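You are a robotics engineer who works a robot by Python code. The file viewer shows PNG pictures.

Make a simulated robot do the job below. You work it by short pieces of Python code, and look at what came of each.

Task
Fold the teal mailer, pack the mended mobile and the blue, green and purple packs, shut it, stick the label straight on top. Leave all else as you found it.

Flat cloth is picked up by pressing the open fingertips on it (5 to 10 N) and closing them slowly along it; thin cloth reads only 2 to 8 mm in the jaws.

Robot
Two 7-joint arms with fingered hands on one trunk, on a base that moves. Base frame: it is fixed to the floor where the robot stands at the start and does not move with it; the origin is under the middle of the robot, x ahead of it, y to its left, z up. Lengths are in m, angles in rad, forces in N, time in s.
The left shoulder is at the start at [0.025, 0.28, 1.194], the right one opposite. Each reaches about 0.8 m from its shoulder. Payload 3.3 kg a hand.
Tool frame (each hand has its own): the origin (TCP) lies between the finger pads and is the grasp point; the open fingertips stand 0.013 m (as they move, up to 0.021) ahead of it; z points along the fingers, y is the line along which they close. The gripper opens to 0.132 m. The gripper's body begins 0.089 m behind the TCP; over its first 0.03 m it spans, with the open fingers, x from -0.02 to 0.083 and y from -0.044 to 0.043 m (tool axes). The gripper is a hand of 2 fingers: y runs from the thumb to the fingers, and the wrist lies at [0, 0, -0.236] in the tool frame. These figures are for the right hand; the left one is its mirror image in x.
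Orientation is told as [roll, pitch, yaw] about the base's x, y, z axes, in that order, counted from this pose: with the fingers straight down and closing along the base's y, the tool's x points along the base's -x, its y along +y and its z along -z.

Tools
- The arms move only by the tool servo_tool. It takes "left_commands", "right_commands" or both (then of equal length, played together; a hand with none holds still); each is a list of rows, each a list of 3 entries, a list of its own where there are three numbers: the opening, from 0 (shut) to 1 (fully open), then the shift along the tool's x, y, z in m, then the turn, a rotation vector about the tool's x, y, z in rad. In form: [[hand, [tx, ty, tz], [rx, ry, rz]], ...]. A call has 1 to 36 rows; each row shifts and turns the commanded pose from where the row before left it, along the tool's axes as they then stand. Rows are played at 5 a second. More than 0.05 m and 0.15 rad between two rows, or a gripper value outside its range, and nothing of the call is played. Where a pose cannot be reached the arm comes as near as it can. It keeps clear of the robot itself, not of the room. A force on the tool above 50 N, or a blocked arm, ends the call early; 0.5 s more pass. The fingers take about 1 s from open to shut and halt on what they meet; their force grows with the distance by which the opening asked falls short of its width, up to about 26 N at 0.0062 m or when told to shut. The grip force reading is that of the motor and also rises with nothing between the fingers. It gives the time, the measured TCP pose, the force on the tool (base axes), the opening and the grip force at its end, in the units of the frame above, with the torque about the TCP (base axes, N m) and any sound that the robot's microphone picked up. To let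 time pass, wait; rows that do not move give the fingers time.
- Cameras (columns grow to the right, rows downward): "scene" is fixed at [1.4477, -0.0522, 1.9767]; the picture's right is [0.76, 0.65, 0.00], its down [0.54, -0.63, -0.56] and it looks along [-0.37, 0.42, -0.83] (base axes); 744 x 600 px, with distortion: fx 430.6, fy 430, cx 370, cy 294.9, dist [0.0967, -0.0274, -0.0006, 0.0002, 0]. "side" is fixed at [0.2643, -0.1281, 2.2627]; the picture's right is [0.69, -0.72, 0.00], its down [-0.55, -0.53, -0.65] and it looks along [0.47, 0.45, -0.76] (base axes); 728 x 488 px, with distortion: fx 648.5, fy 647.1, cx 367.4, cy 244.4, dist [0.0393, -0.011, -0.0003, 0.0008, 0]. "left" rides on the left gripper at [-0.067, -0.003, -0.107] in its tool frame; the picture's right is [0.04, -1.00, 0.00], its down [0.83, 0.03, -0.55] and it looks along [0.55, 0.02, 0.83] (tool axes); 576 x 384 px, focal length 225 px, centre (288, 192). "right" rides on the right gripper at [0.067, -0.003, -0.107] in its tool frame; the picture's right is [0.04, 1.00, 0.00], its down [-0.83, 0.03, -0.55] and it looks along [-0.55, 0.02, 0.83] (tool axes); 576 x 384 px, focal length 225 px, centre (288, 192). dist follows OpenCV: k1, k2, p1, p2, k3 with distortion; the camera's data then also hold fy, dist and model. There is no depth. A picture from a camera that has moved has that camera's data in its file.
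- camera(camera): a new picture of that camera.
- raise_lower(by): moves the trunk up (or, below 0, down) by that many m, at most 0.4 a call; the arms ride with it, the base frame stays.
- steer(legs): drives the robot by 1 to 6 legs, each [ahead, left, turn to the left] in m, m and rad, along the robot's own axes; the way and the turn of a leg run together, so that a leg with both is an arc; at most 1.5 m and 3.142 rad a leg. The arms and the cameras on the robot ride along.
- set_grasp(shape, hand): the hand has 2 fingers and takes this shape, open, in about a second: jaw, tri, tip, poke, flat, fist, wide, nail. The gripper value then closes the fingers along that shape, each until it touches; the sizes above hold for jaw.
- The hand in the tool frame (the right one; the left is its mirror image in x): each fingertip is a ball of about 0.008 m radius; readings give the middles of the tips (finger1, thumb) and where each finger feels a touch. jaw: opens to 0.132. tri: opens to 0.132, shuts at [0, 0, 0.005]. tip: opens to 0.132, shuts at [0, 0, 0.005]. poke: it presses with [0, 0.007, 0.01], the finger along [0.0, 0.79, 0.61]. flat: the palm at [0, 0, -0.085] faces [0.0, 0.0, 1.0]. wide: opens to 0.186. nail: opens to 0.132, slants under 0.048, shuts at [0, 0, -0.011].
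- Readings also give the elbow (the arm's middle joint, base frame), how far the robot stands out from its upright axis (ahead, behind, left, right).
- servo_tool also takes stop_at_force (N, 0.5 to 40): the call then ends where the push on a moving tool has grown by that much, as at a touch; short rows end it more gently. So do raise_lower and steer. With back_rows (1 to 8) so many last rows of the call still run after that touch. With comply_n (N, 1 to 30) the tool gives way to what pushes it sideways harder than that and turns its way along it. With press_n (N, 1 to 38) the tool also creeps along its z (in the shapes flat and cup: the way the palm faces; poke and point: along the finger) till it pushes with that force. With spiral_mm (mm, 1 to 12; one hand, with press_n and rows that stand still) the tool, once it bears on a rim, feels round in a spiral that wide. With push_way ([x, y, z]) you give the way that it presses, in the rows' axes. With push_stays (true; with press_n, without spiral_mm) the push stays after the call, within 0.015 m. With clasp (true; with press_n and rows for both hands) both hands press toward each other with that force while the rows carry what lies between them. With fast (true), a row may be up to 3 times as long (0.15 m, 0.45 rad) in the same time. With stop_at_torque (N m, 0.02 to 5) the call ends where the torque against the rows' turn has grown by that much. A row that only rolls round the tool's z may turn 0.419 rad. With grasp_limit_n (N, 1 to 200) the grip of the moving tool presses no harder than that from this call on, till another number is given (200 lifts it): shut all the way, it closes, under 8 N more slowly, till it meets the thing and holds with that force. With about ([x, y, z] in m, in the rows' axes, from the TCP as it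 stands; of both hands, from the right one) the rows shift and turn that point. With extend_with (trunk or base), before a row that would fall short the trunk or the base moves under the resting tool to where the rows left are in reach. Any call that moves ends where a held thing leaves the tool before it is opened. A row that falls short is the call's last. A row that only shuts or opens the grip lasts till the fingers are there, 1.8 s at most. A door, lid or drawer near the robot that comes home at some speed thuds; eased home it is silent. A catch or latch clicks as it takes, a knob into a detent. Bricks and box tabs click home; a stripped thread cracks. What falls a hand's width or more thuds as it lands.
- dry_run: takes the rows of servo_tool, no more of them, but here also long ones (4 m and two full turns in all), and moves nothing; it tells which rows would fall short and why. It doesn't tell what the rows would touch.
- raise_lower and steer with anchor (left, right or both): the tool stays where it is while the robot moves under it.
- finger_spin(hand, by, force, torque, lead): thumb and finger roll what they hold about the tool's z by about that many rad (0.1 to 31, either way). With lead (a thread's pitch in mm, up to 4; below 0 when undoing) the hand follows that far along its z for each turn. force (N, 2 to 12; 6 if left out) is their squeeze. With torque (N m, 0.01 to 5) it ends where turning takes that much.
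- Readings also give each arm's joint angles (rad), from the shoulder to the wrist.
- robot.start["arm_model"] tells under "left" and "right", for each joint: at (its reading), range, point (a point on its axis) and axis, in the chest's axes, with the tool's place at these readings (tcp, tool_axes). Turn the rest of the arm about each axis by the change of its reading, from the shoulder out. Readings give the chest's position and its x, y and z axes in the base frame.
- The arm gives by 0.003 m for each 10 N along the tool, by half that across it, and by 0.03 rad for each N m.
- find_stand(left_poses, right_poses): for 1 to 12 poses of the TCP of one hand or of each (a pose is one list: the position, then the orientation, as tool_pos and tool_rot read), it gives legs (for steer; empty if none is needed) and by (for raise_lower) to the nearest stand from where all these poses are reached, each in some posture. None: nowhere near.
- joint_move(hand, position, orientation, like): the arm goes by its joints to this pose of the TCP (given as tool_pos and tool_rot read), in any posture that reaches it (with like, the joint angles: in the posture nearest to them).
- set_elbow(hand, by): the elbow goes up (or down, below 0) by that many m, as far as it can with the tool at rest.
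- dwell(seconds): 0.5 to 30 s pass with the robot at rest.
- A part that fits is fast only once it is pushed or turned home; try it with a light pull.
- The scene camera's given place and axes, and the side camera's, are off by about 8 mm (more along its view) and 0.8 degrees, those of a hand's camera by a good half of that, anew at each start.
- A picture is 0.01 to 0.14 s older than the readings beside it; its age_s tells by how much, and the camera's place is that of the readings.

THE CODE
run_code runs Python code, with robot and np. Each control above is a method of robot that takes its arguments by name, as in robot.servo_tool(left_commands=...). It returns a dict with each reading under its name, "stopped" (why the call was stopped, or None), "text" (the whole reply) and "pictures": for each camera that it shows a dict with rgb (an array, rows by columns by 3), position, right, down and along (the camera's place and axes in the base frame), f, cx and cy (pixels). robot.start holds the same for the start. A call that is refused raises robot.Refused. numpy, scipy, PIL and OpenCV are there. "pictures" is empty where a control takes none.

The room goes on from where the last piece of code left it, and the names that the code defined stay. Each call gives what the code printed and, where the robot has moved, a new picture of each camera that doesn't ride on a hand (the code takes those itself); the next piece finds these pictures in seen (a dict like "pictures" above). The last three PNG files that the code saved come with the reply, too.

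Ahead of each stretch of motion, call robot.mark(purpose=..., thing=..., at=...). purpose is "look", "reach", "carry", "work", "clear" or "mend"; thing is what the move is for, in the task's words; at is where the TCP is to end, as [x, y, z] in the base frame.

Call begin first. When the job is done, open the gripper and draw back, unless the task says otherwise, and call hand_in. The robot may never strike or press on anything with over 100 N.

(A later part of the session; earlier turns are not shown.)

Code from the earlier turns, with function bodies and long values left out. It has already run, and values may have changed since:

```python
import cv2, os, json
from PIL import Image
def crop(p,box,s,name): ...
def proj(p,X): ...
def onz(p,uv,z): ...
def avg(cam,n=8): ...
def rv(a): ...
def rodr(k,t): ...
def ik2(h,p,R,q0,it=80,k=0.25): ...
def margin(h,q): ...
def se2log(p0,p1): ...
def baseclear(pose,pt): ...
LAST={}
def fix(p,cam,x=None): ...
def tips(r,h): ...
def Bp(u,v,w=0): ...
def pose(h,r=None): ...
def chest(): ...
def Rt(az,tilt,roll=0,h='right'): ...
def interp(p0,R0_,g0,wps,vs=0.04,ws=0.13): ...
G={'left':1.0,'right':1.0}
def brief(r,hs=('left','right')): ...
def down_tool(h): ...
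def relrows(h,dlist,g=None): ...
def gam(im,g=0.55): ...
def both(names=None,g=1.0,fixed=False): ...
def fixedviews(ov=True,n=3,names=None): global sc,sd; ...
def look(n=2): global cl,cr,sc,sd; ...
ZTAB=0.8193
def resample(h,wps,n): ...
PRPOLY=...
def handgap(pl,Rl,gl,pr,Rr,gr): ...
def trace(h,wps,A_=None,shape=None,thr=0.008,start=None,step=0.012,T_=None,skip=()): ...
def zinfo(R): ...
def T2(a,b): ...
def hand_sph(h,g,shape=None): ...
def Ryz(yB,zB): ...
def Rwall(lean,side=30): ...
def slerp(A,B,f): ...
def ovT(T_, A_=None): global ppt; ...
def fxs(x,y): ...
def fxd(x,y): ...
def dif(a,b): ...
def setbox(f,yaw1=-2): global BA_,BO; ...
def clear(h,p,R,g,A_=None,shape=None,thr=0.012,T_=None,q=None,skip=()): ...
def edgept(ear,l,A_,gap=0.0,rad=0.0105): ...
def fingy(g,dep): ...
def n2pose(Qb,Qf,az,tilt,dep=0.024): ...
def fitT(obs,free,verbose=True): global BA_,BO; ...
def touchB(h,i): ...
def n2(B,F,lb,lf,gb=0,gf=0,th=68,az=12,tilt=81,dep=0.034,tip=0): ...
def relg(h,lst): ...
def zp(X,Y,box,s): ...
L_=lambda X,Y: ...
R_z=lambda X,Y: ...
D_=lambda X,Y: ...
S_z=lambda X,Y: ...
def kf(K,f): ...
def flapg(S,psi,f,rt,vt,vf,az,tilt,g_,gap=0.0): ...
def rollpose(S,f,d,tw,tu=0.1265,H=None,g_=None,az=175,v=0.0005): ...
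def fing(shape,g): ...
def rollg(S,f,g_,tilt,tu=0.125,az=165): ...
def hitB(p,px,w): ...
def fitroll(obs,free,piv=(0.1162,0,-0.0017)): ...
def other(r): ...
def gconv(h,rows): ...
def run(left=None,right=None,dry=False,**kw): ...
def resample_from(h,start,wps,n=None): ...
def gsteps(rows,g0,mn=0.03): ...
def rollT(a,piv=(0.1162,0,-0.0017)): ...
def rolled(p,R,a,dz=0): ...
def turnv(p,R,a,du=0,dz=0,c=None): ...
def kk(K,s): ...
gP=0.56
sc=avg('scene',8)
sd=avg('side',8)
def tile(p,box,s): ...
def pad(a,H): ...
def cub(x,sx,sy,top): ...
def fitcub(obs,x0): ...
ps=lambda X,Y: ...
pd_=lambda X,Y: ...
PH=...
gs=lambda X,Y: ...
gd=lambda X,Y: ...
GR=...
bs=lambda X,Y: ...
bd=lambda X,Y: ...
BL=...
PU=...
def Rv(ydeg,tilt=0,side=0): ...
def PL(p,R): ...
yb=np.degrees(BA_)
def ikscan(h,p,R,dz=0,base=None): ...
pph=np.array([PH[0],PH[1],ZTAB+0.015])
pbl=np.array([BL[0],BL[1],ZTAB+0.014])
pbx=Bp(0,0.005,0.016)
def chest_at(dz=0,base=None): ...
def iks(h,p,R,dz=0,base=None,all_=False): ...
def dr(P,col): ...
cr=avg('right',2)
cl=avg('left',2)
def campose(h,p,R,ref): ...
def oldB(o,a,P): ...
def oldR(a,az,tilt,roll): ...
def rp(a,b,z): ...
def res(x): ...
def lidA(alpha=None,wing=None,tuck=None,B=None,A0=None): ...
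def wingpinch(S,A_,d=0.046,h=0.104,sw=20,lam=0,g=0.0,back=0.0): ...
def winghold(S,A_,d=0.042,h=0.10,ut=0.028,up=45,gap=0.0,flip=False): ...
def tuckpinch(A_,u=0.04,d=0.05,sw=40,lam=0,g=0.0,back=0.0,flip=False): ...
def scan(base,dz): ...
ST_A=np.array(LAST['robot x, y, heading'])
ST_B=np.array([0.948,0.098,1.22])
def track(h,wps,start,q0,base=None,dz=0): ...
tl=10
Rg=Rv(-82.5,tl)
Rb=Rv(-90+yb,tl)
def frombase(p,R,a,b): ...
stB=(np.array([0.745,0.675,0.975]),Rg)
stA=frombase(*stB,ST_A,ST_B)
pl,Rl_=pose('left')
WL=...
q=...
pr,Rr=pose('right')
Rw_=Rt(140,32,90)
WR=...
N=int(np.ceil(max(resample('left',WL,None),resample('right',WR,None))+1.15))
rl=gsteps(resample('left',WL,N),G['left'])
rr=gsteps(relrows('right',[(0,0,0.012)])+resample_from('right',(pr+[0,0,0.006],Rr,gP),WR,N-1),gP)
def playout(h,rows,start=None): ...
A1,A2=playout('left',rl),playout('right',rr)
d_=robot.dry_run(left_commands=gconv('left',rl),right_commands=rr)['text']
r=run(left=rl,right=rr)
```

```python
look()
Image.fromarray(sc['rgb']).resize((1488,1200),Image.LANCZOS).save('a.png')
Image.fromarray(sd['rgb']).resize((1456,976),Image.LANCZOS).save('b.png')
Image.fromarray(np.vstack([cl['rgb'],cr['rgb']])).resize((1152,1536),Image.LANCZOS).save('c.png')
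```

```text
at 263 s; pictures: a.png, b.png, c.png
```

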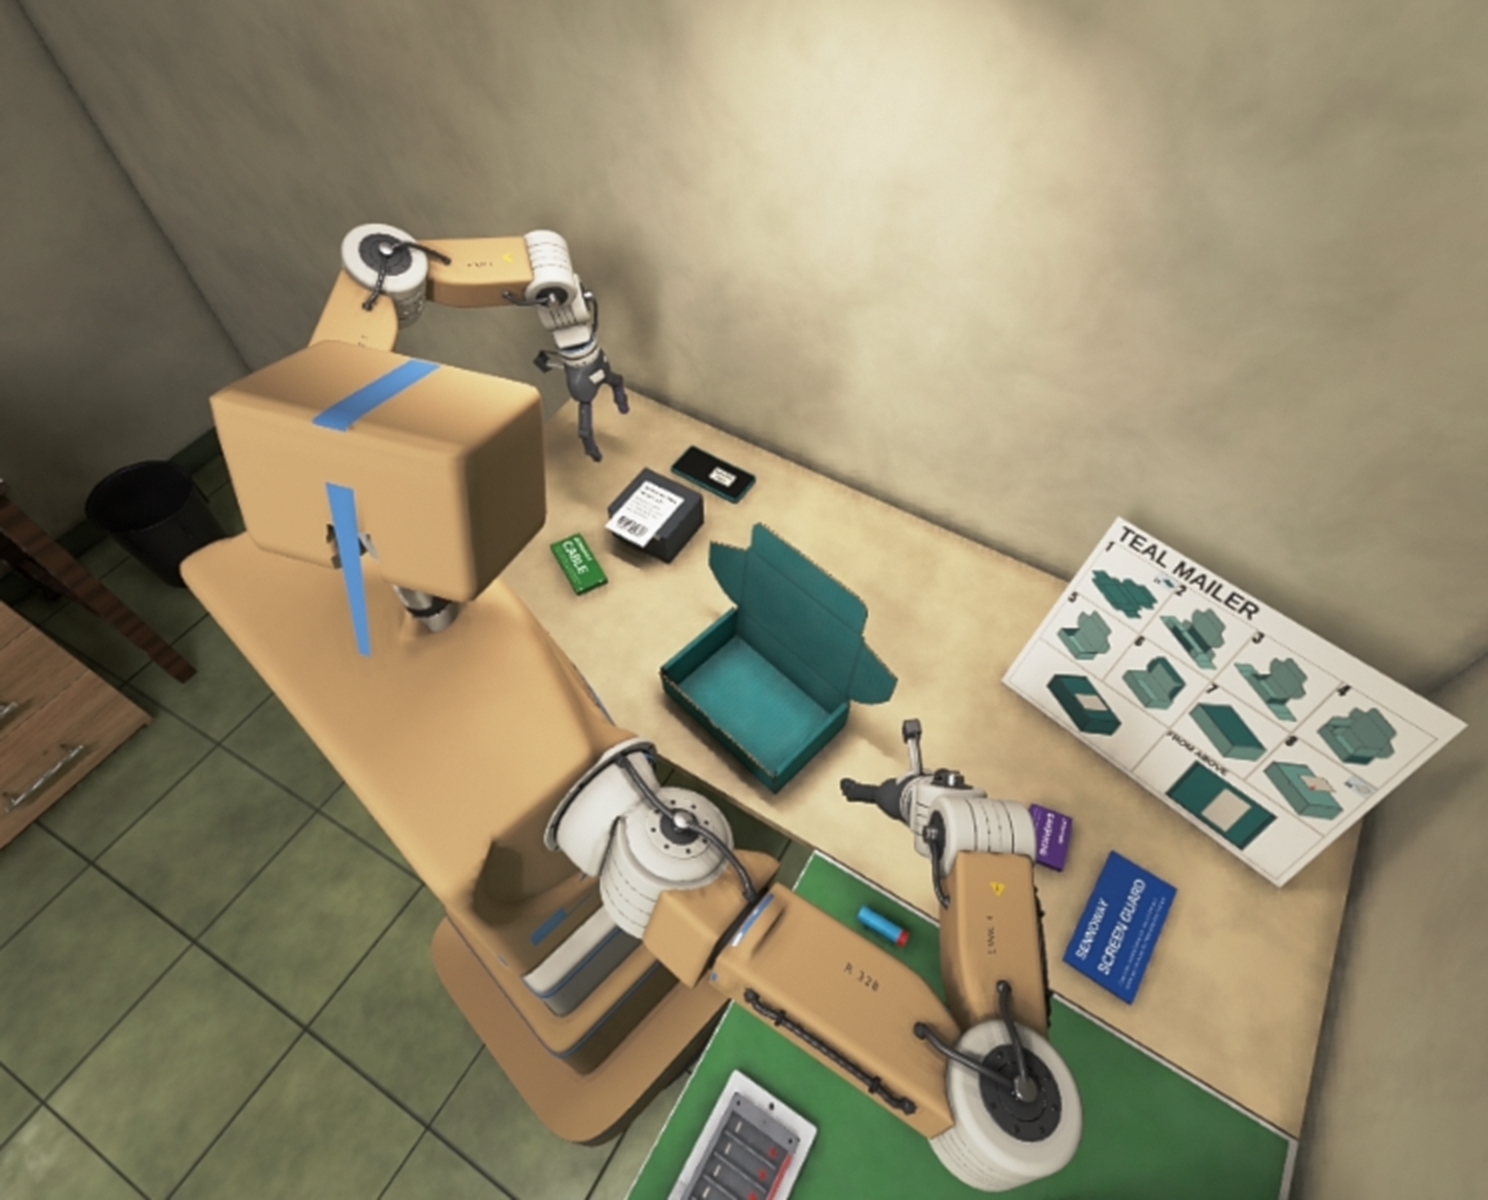

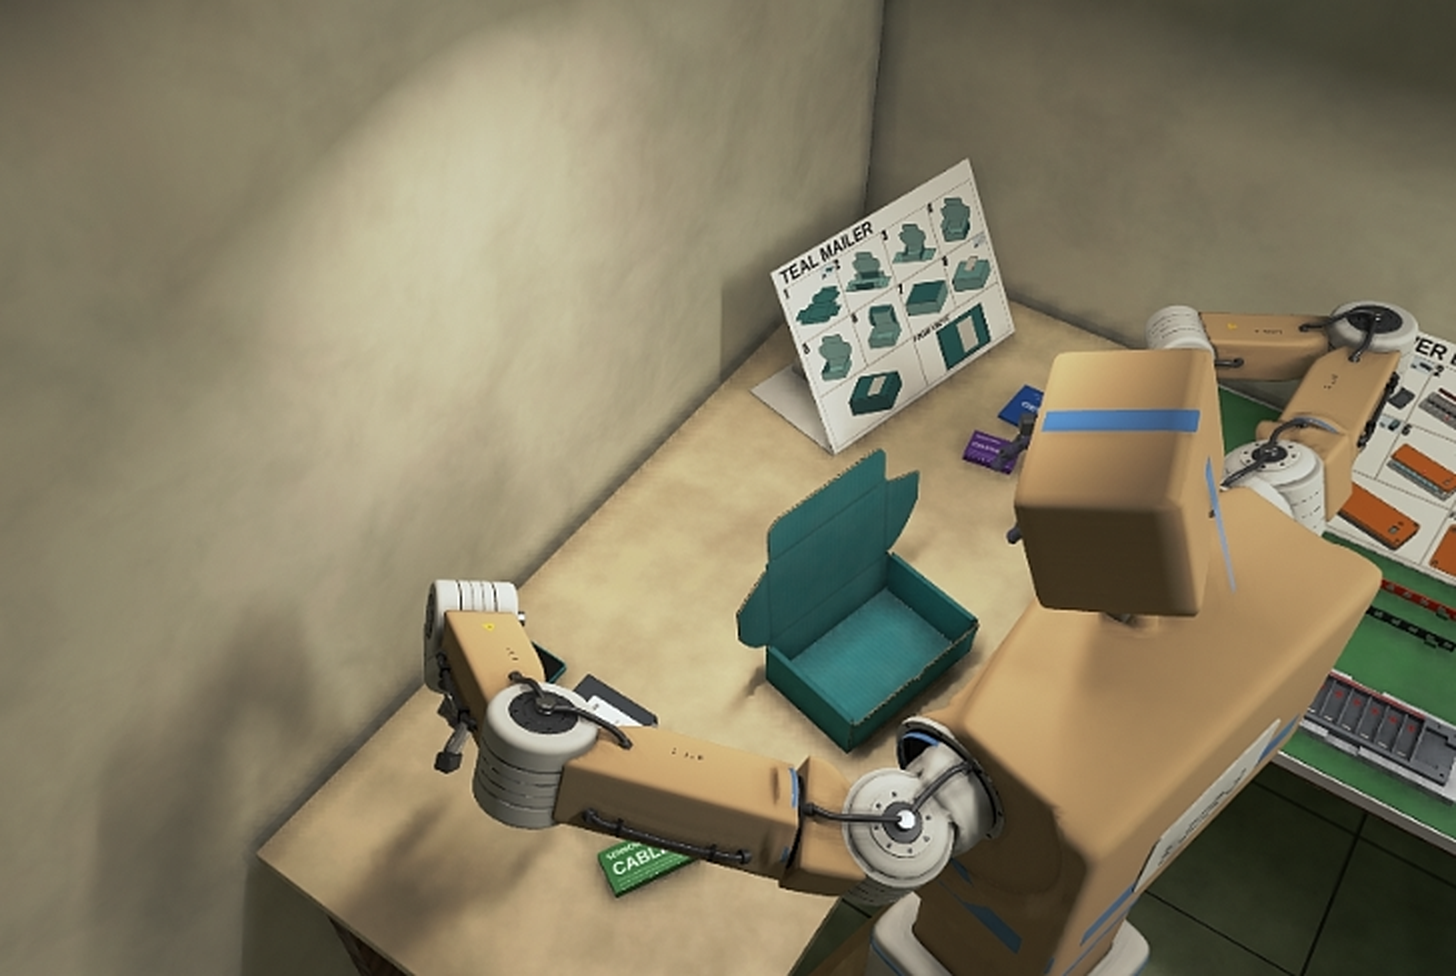

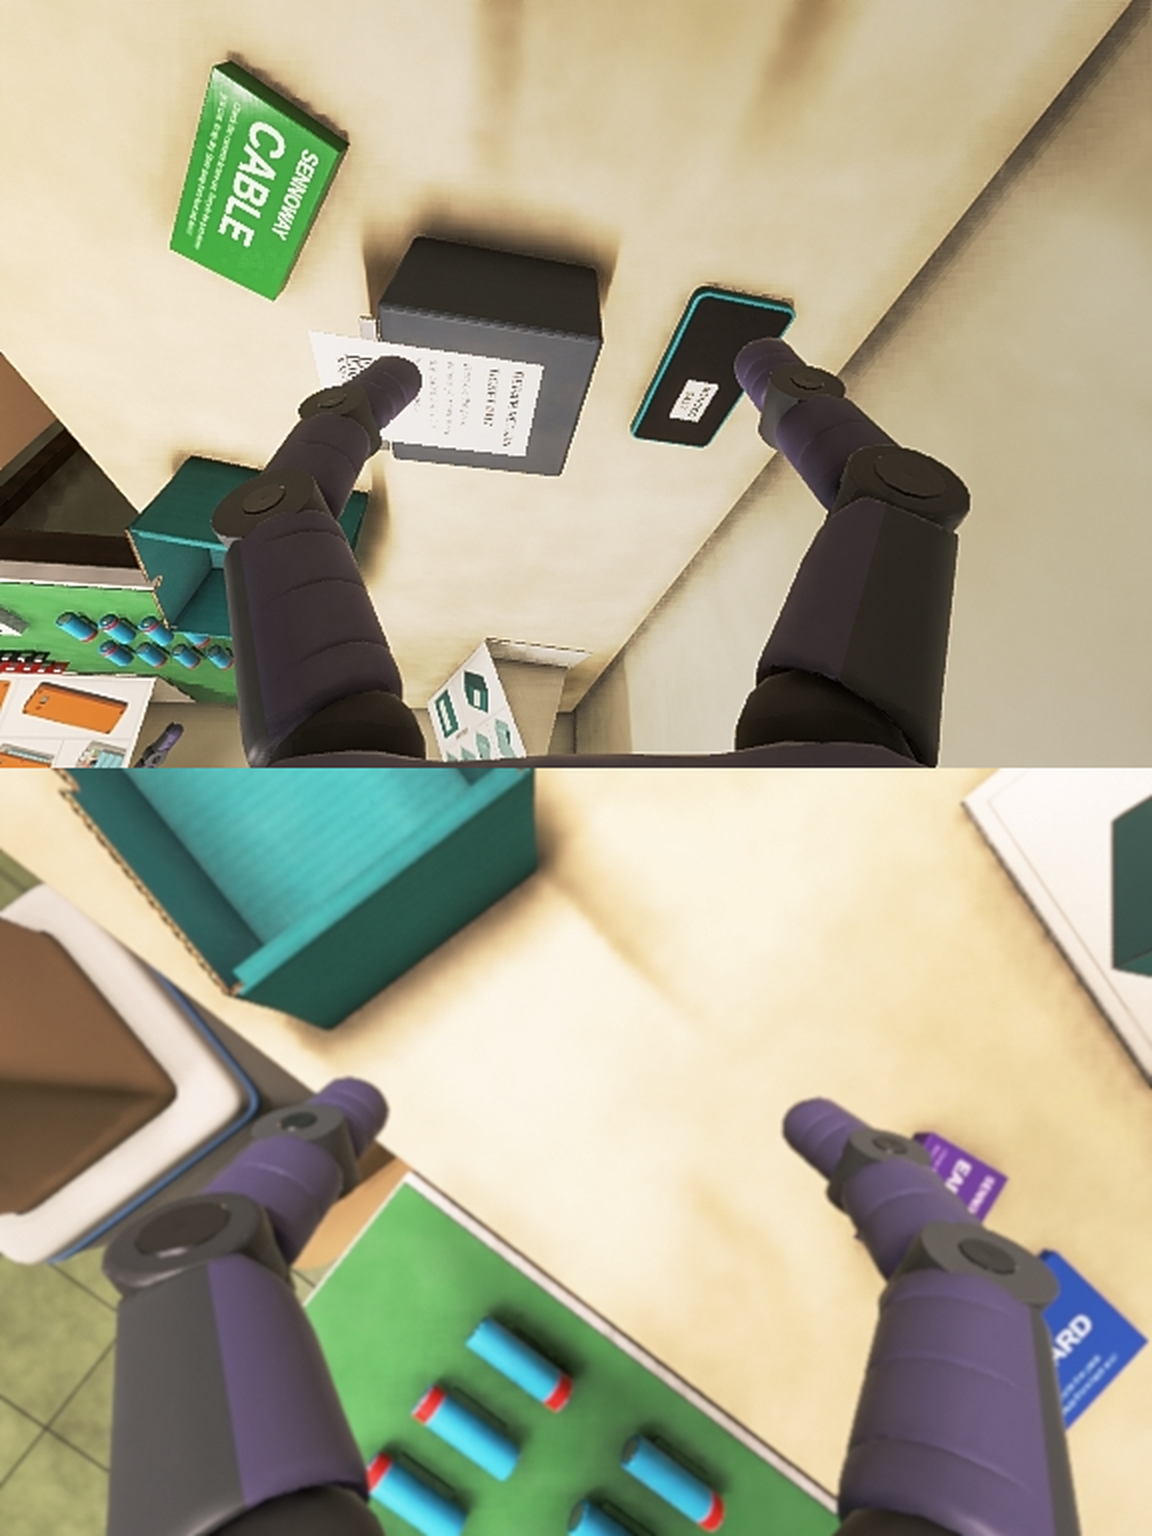

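```python
robot.mark(purpose="reach", thing="mended mobile", at=[float(x) for x in pph])
leg=[float(x) for x in se2log(ST_A,ST_B)]; print(leg)
r=robot.steer(legs=[leg]); brief(r); print(other(r)); print(r['text'][:1500])
look()
print(pose('left'))
Image.fromarray(cl['rgb']).resize((1152,768),Image.LANCZOS).save('c.png')
```

```text
[0.02129949160180312, 0.03554988478866252, -0.272]
t 264.5 stopped: None {}
  left tcpB [-0.3494  0.2445  0.156 ] zB [ 0.16  0.03 -0.99] F_B [-0.8 -0.3  0.3] gap 0.0933 gf 0.1 tipsB [[-0.3382, 0.1911, 0.1515], [-0.3603, 0.3, 0.1502]] q [1.88, 0.75, -2.18, 1.3, -1.08, 0.4, -0.5]
  right tcpB [ 0.2952 -0.0748  0.1492] zB [-0.28  0.43 -0.86] F_B [0.  0.8 0.3] gap 0.1055 gf 0.0 tipsB [[0.3441, -0.0377, 0.1455], [0.2436, -0.1076, 0.1438]] q [1.19, 1.45, -1.35, 2.25, -0.93, -0.09, 2.98]
[]
t: 264.5
left_tool_pos: [0.7475, 0.6739, 0.977]
left_tool_rot: [-0.001, 0.168, -3.011]
left_force: [-0.8, -0.2, 0.3]
left_torque: [-0.02, -0.01, -0.01]
left_finger_gap: 0.0933
left_grasp_force: 0.1
left_shape: wide
left_fingertips: [[-0.0005, 0.0546, 0.0044], [-0.0004, -0.0565, 0.0059]]
left_joint angles: [1.885, 0.75, -2.18, 1.297, -1.084, 0.401, -0.503]
left_elbow: [0.5964, 0.4873, 1.3296]
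right_tool_pos: [1.3672, 0.3085, 0.9702]
right_tool_rot: [0.022, 0.54, -1.029]
right_force: [0.1, 0.8, 0.3]
right_torque: [0.01, -0.03, 0.01]
right_finger_gap: 0.1055
right_grasp_force: 0.0
right_shape: jaw
right_fingertips: [[-0.0001, 0.0612, 0.0056], [-0.0002, -0.0612, 0.0048]]
right_joint angles: [1.187, 1.454, -1.346, 2.248, -0.927, -0.086, 2.976]
right_elbow: [1.5056, -0.0213, 1.2583]
trunk travel left (down, up): [-0.558, 0.203]
robot x, y, heading: [0.9452, 0.0981, 1.217]
stands out: [0.542, 0.285, 0.534, 0.632]
chest position: [0.9501, 0.1023, 1.2755]
chest axes: [[0.3434, 0.9391, -0.0122], [-0.9392, 0.3434, 0.0005], [0.0047, 0.0113, 0.9999]]
(array([0.7475, 0.6739, 0.977 ]), array([[ 0.9775,  0.1304,  0.1657],
       [ 0.1284, -0.9915,  0.0228],
       [ 0.1672, -0.001 , -0.9859]]))
at 265 s; pictures: scene, side, c.png
```

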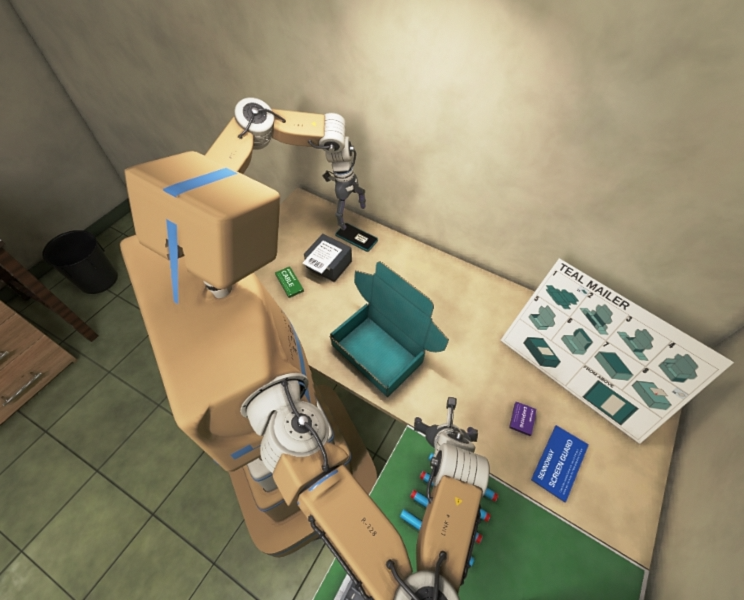

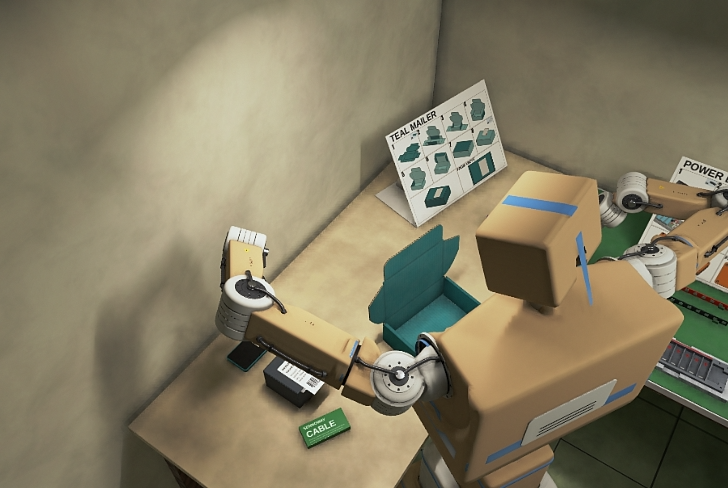

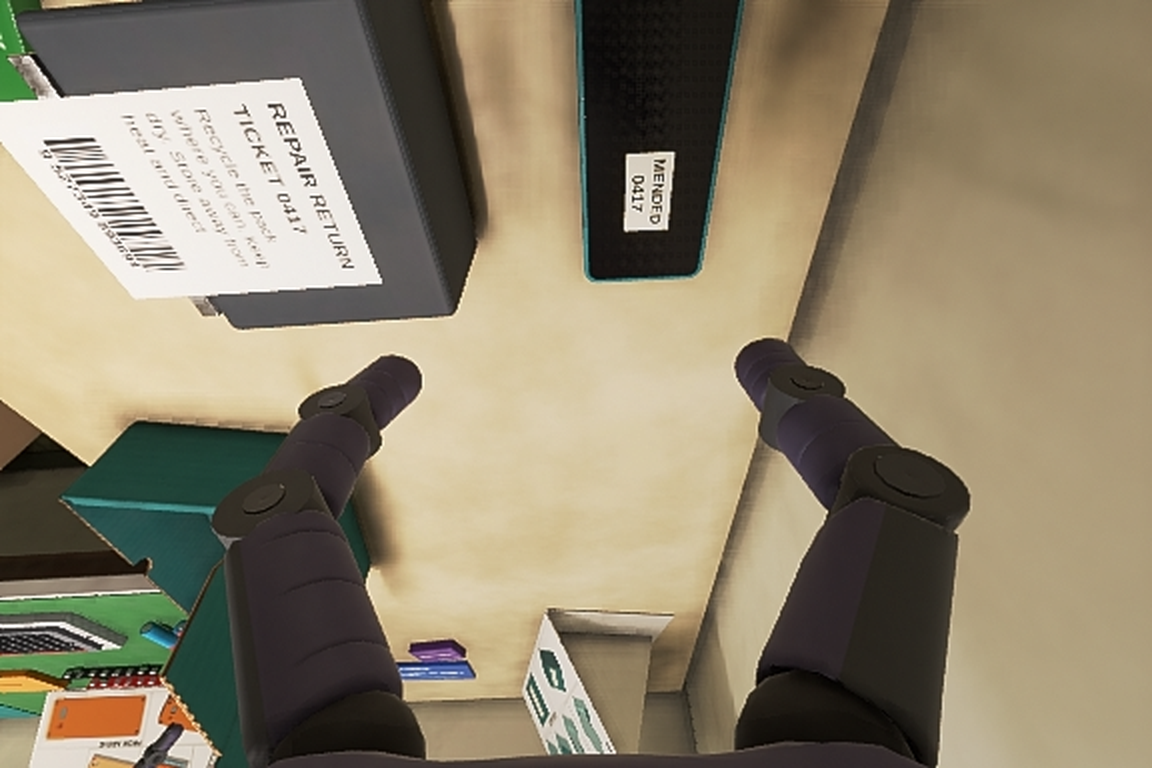

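```python
def ovcub(p,cam,xs,s=2,box=None,g=1.0,extra=()):
    p=fix(p,cam); H0,W0=p['rgb'].shape[:2]; box=box or (0,0,W0,H0)
    im=cv2.resize(p['rgb'][box[1]:box[3],box[0]:box[2]],None,fx=s,fy=s,interpolation=cv2.INTER_CUBIC); im=np.ascontiguousarray(gam(im,g))
    polys=list(extra)
    for x in xs:
        for top in (0,1):
            polys.append((np.array([cub(x,a,b,top) for a,b in((-1,-1),(1,-1),(1,1),(-1,1))]),(255,40,40) if top else (255,255,0)))
    for P,col in polys:
        for i in range(len(P)):
            seg=P[i]+np.linspace(0,1,12)[:,None]*(P[(i+1)%len(P)]-P[i]); ok=((seg-p['position'])@p['along'])>0.02
            if ok.sum()<2: continue
            uv=(proj(p,seg[ok])-box[:2]+.5)*s-.5
            if np.abs(uv).max()>2e4: continue
            cv2.polylines(im,[np.round(uv*8).astype(np.int32)],False,col,1,cv2.LINE_AA,3)
    return im
cl=avg('left',4); cr=avg('right',4)
Image.fromarray(ovcub(cl,'left',[PH,GR],4,(200,0,450,200))).save('a.png')
Image.fromarray(ovcub(cr,'right',[BL,PU],2)).save('b.png')
print(PRPOLY)
```

```text
[array([0.6709, 0.6012]), array([0.7867, 0.6182]), array([0.8026, 0.5093]), array([0.7838, 0.5066]), array([0.7886, 0.4739]), array([0.7095, 0.4623]), array([0.7047, 0.495 ]), array([0.6869, 0.4923])]
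at 265 s; pictures: a.png, b.png
```

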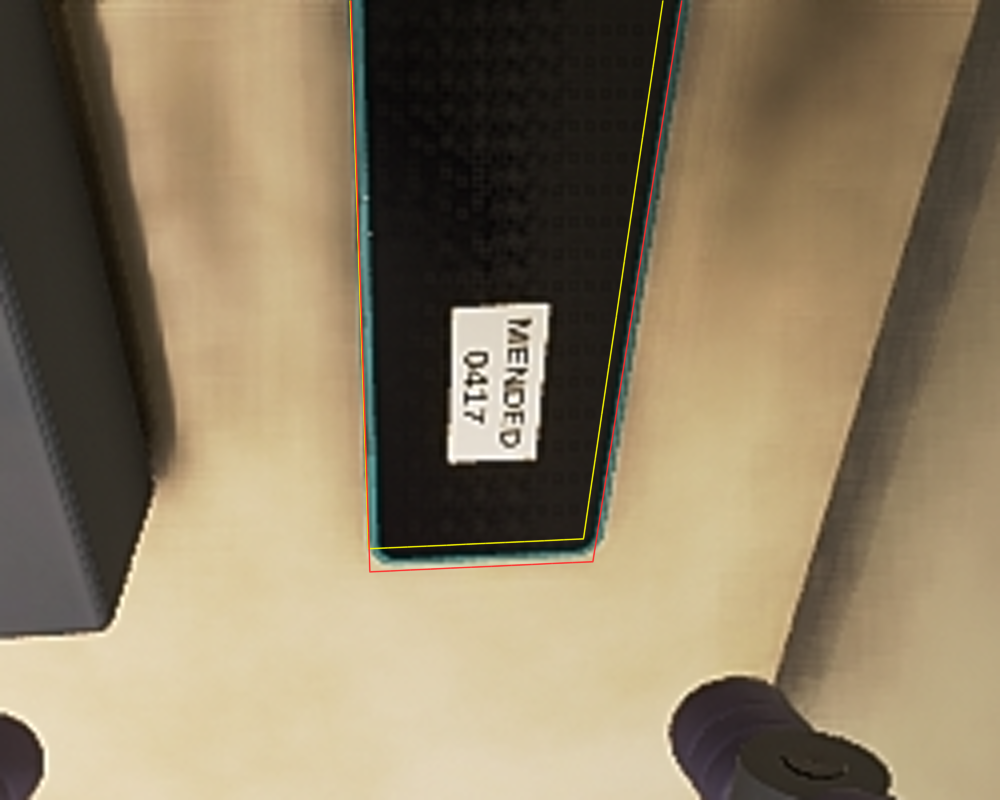

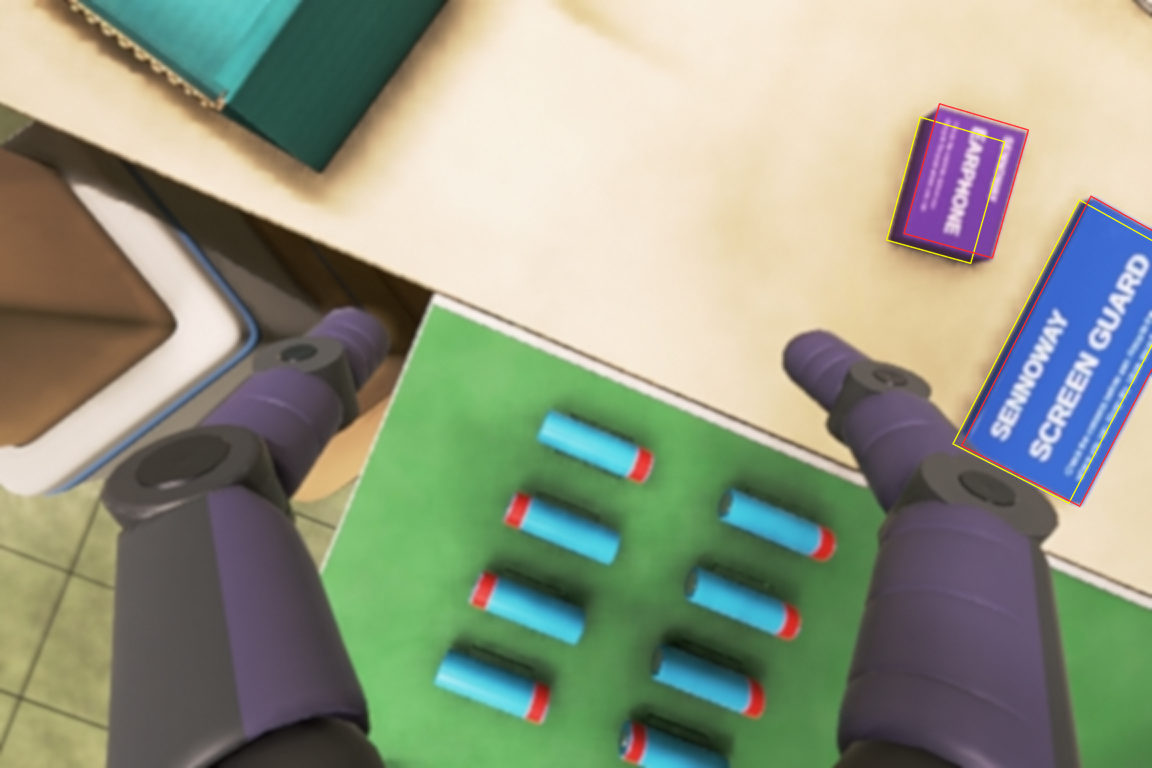

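```python
pph=np.array([0.724,0.7093,0.8343])
w1=(np.array([0.728,0.705,0.915]),Rg,0.72); w2=(pph+[0,0,0.012],Rg,0.70)
for w in (w1,w2,(pph,Rg,0.7)): print(clear('left',*w,thr=0.02))
rows=resample_from('left',(*pose('left'),G['left']),[w1,w2],6)
print(len(rows)); run(left=rows,dry=True)
```

```text
{}
{'ftip-table': 13, 'ttip-table': 13}
{'ftip-table': 1, 'f0-table': 8, 'ttip-table': 1, 't0-table': 8}
6
DRY 6 every row is in reach
left fingertips at the last pose, as now bent (base frame): [[0.732, 0.656, 0.841], [0.718, 0.766, 0.841]]
at 265 s; pictures: scene, side
```

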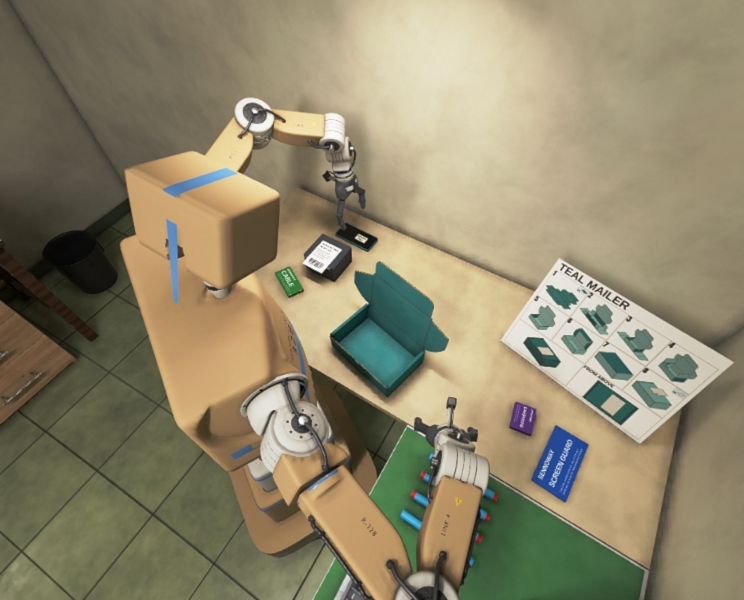

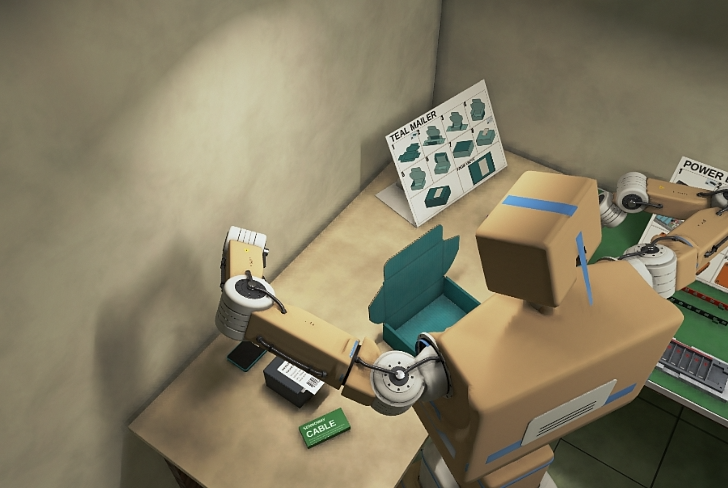

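```python
E_=onz(fix(cl,'left'),[(444,0),(395,168)],ZTAB); print(E_)
w2=(w2[0],Rg,0.72)
rows=resample_from('left',(*pose('left'),G['left']),[w1,w2],6)
if E_[:,1].min()>0.81:
    r=run(left=rows); print(pose('left')[0],tips(r,'left'))
    cl=avg('left',3); Image.fromarray(ovcub(cl,'left',[PH],2)).save('a.png')
```

```text
[[0.6588 0.8025 0.8193]
 [0.8372 0.8352 0.8193]]
at 265 s; pictures: none, as the robot has not moved
```

```python
r=run(left=rows); print(pose('left')[0],tips(r,'left'))
cl=avg('left',3); Image.fromarray(ovcub(cl,'left',[PH],2)).save('a.png')
```

```text
t 266.2 stopped: None {"left joints allow a turn about the tool's z of": [2.618, -4.014]}
  left tcpB [-0.3763  0.2811  0.0248] zB [ 0.17  0.04 -0.98] F_B [ 0.5  0.2 -0.7] gap 0.0933 gf 0.1 tipsB [[-0.365, 0.2276, 0.0204], [-0.387, 0.3365, 0.0189]] q [1.47, 0.54, -2.27, 0.69, -0.79, 0.6, -0.66]
[0.7234 0.7123 0.8458] [[0.7307 0.6582 0.8414]
 [0.7167 0.7684 0.8399]]
at 266 s; pictures: scene, side, a.png
```

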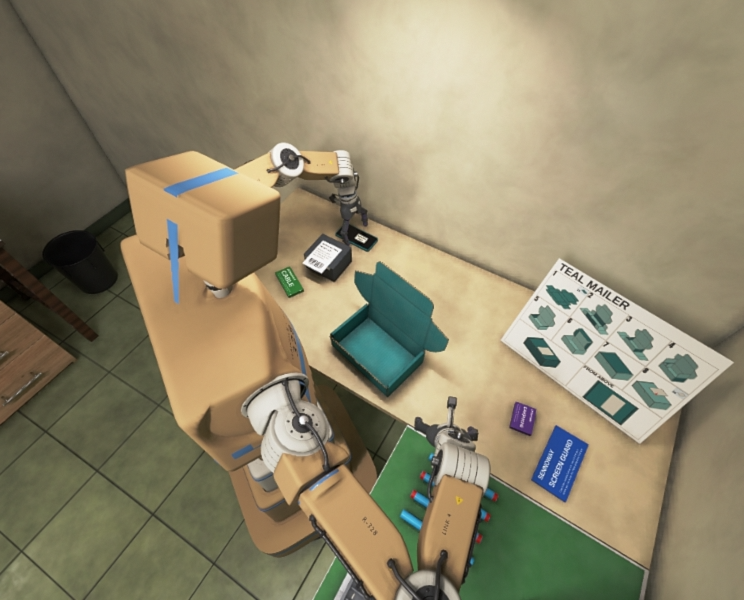

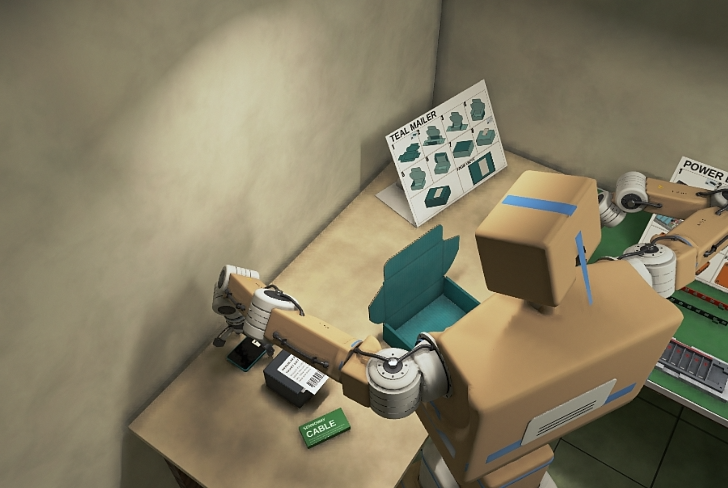

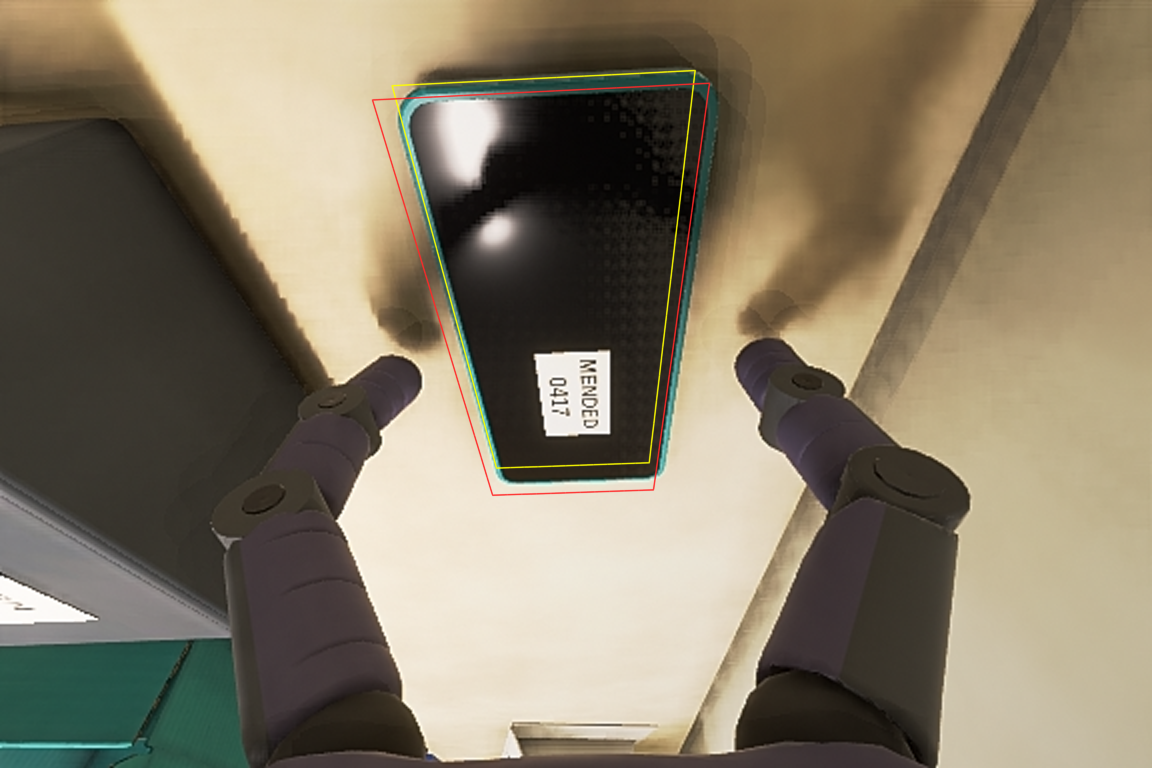

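```python
crop(cl,(180,20,380,260),5,'a.png')
r=robot.camera(camera='left'); print({k:r[k] for k in r if k.startswith('left_tool')})
c_=fix(cl,'left')
for th in(0.007,0.009,0.012):
    Lp=onz(c_,[(205,72),(245,228)],ZTAB+th); Rp=onz(c_,[(357.5,65),(334.5,225)],ZTAB+th); Np=onz(c_,[(280,45.5)],ZTAB+th); Fp=onz(c_,[(292,241)],ZTAB+th)
    print(th,Lp.round(4).tolist(),Rp.round(4).tolist(),Np.round(4),Fp.round(4))
```

```text
{}
0.007 [[0.6686, 0.6705, 0.8263], [0.7826, 0.6838, 0.8263]] [[0.6599, 0.7386, 0.8263], [0.7735, 0.755, 0.8263]] [[0.6555 0.7036 0.8263]] [[0.798  0.7234 0.8263]]
0.009 [[0.668, 0.6711, 0.8283], [0.78, 0.6842, 0.8283]] [[0.6594, 0.7379, 0.8283], [0.771, 0.754, 0.8283]] [[0.6551 0.7036 0.8283]] [[0.7951 0.723  0.8283]]
0.012 [[0.6671, 0.672, 0.8313], [0.776, 0.6847, 0.8313]] [[0.6587, 0.737, 0.8313], [0.7673, 0.7527, 0.8313]] [[0.6546 0.7036 0.8313]] [[0.7907 0.7225 0.8313]]
at 266 s; pictures: a.png
```

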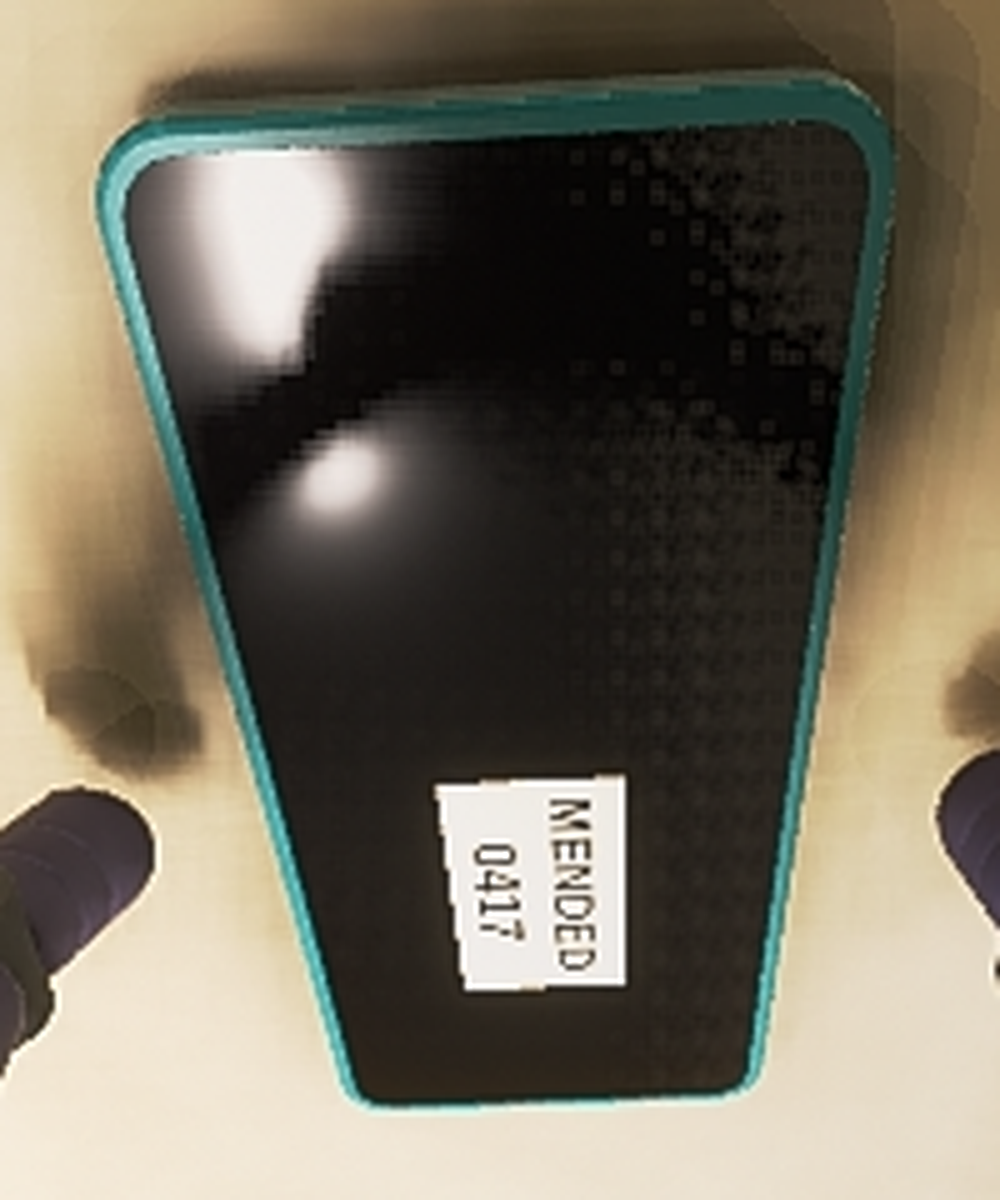

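```python
dn=np.array(down_tool('left'))
rows=[[0.64,(dn*d).tolist(),[0,0,0]] for d in(0.005,0.004,0.003,0.002,0.002,0.002)]+[[0.64,(-dn*0.0008).tolist(),[0,0,0]]]
r=run(left=rows,stop_at_force=2.5,back_rows=1); print(tips(r,'left'),r.get('left_touch'),r['left_force'])
```

```text
t 268.7 stopped: None {"left joints allow a turn about the tool's z of": [2.618, -4.014], 'a touch in row 5; it went on from row 7': ''}
  left tcpB [-0.374   0.2802  0.0165] zB [ 0.17  0.04 -0.98] F_B [-0.7 -0.3 -0.6] gap 0.086 gf 0.0 tipsB [[-0.3631, 0.2299, 0.0115], [-0.3825, 0.3293, 0.012]] q [1.45, 0.54, -2.26, 0.7, -0.78, 0.58, -0.66]
[[0.7328 0.6603 0.8325]
 [0.7207 0.7609 0.833 ]] None [-0.7, -0.2, -0.6]
at 269 s; pictures: scene, side
```

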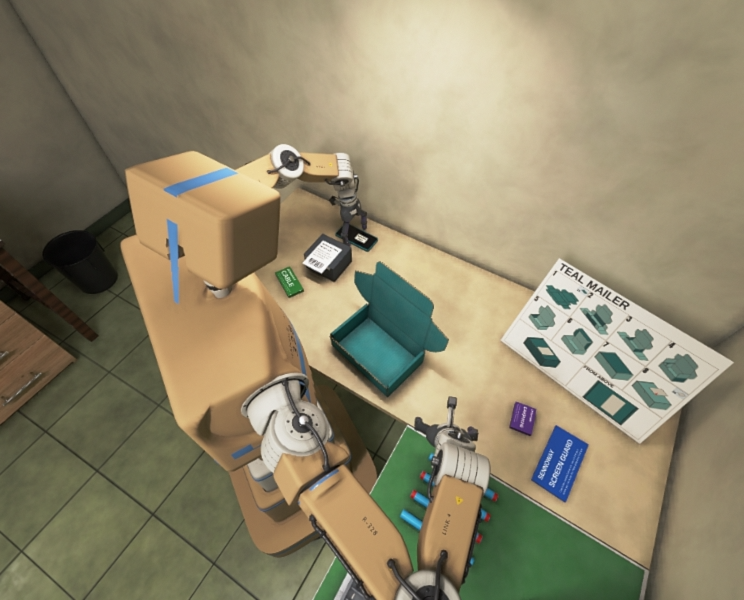

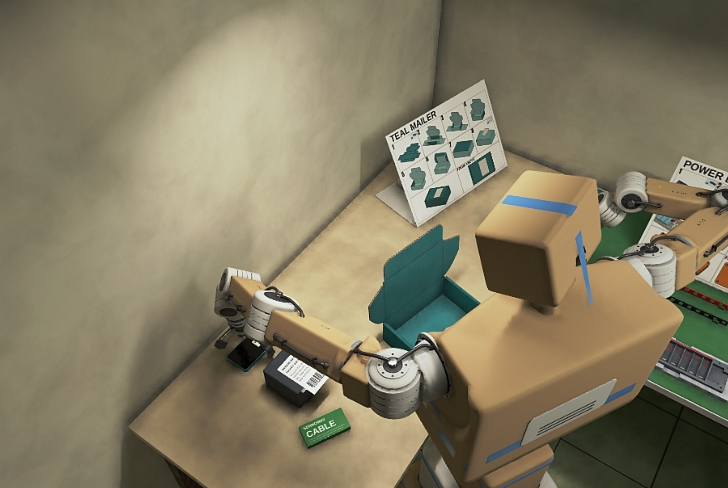

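```python
dn=np.array(down_tool('left'))
rows=[[0.64,(dn*0.0022).tolist(),[0,0,0]],[0.0,[0,0,0],[0,0,0]]]
r=run(left=rows,grasp_limit_n=16); print(tips(r,'left'),r.get('left_touch'),r['left_force'],r['left_fingertips'])
cl=avg('left',3); Image.fromarray(ovcub(cl,'left',[],2)).save('a.png')
```

```text
t 270.7 stopped: None {'left_touch': [[-0.0002, 0.0325, 0.0069], [-0.0004, -0.0392, 0.0068]], "left joints allow a turn about the tool's z of": [2.618, -4.014]}
  left tcpB [-0.3758  0.2795  0.0138] zB [ 0.17  0.04 -0.98] F_B [-1.1  0.7  1.2] gap 0.0642 gf 15.4 tipsB [[-0.3684, 0.2448, 0.0083], [-0.3841, 0.3244, 0.0085]] q [1.44, 0.54, -2.26, 0.69, -0.78, 0.59, -0.66]
[[0.7286 0.6755 0.8293]
 [0.7187 0.7561 0.8295]] [[-0.0002, 0.0325, 0.0069], [-0.0004, -0.0392, 0.0068]] [-1.0, 0.8, 1.2] [[-0.0008, 0.0355, 0.0054], [0.0, -0.0457, 0.0055]]
at 271 s; pictures: scene, side, a.png
```

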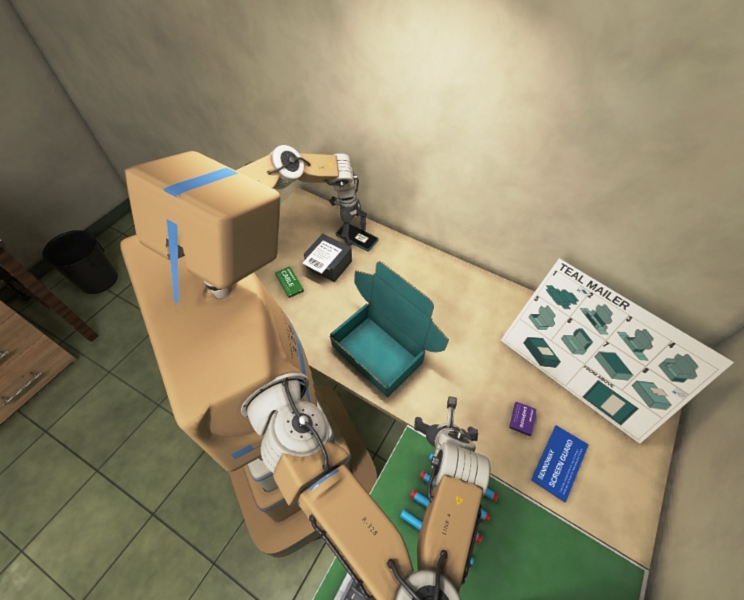

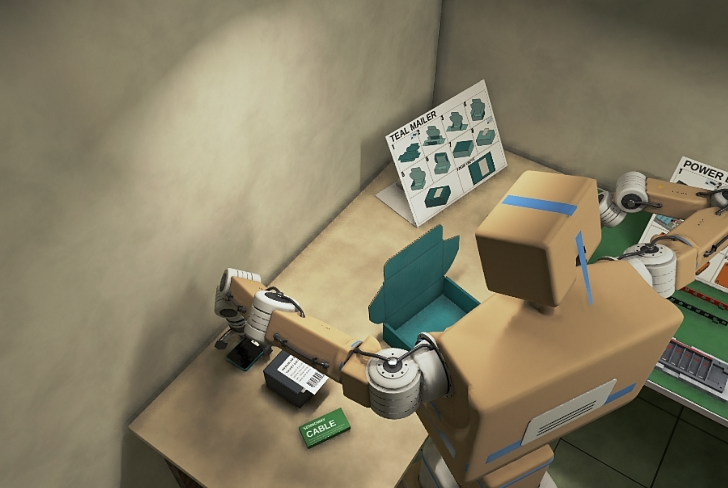

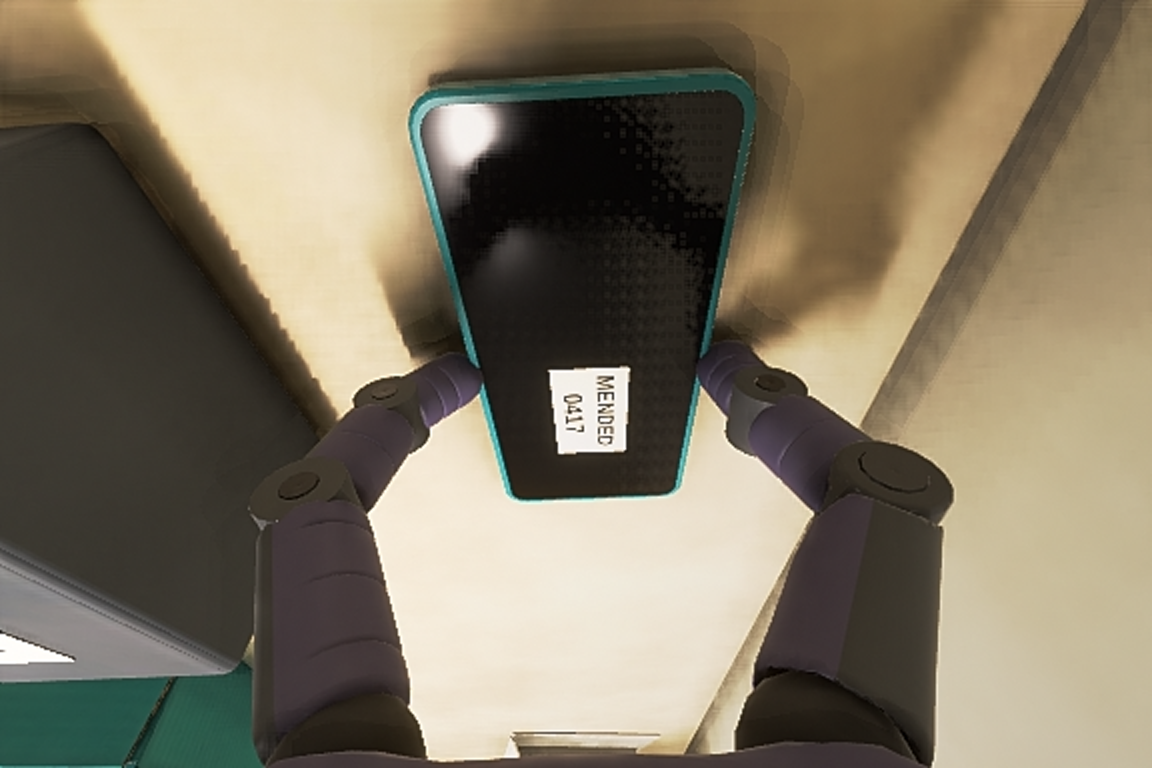

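```python
Rb=Rv(-90+yb,10); pbx=Bp(0,-0.004,0.016)
robot.mark(purpose="carry", thing="mended mobile", at=[float(x) for x in pbx])
dn=np.array(down_tool('left'))
rows=[[0.0,(-dn*d).tolist(),[0,0,0]] for d in(0.005,0.012,0.022,0.03,0.03,0.02,0.01)]
run(left=rows,dry=True)
r=run(left=rows); print(tips(r,'left'),r.get('left_touch'),r['left_force'],r['left_fingertips'],other(r))
cl=avg('left',3); Image.fromarray(ovcub(cl,'left',[],2)).save('a.png')
```

```text
DRY 7 every row is in reach
left fingertips at the last pose, as now bent (base frame): [[0.73, 0.675, 0.958], [0.719, 0.755, 0.958]]
t 272.5 stopped: None {'left_touch': [[0.0005, 0.0299, 0.0143], [-0.0001, -0.0405, 0.0135]], "left joints allow a turn about the tool's z of": [2.443, -4.014]}
  left tcpB [-0.3743  0.2781  0.1423] zB [ 0.17  0.04 -0.98] F_B [-0.9  0.  -1.9] gap 0.0504 gf 15.9 tipsB [[-0.3678, 0.2501, 0.137], [-0.3814, 0.3141, 0.1392]] q [1.8, 0.67, -2.22, 1.0, -1.07, 0.53, -0.67]
[[0.7296 0.6808 0.958 ]
 [0.7207 0.7456 0.9602]] [[0.0005, 0.0299, 0.0143], [-0.0001, -0.0405, 0.0135]] [-0.9, 0.1, -1.9] [[-0.0003, 0.0287, 0.0053], [-0.0002, -0.0367, 0.0032]] []
at 273 s; pictures: scene, side, a.png
```

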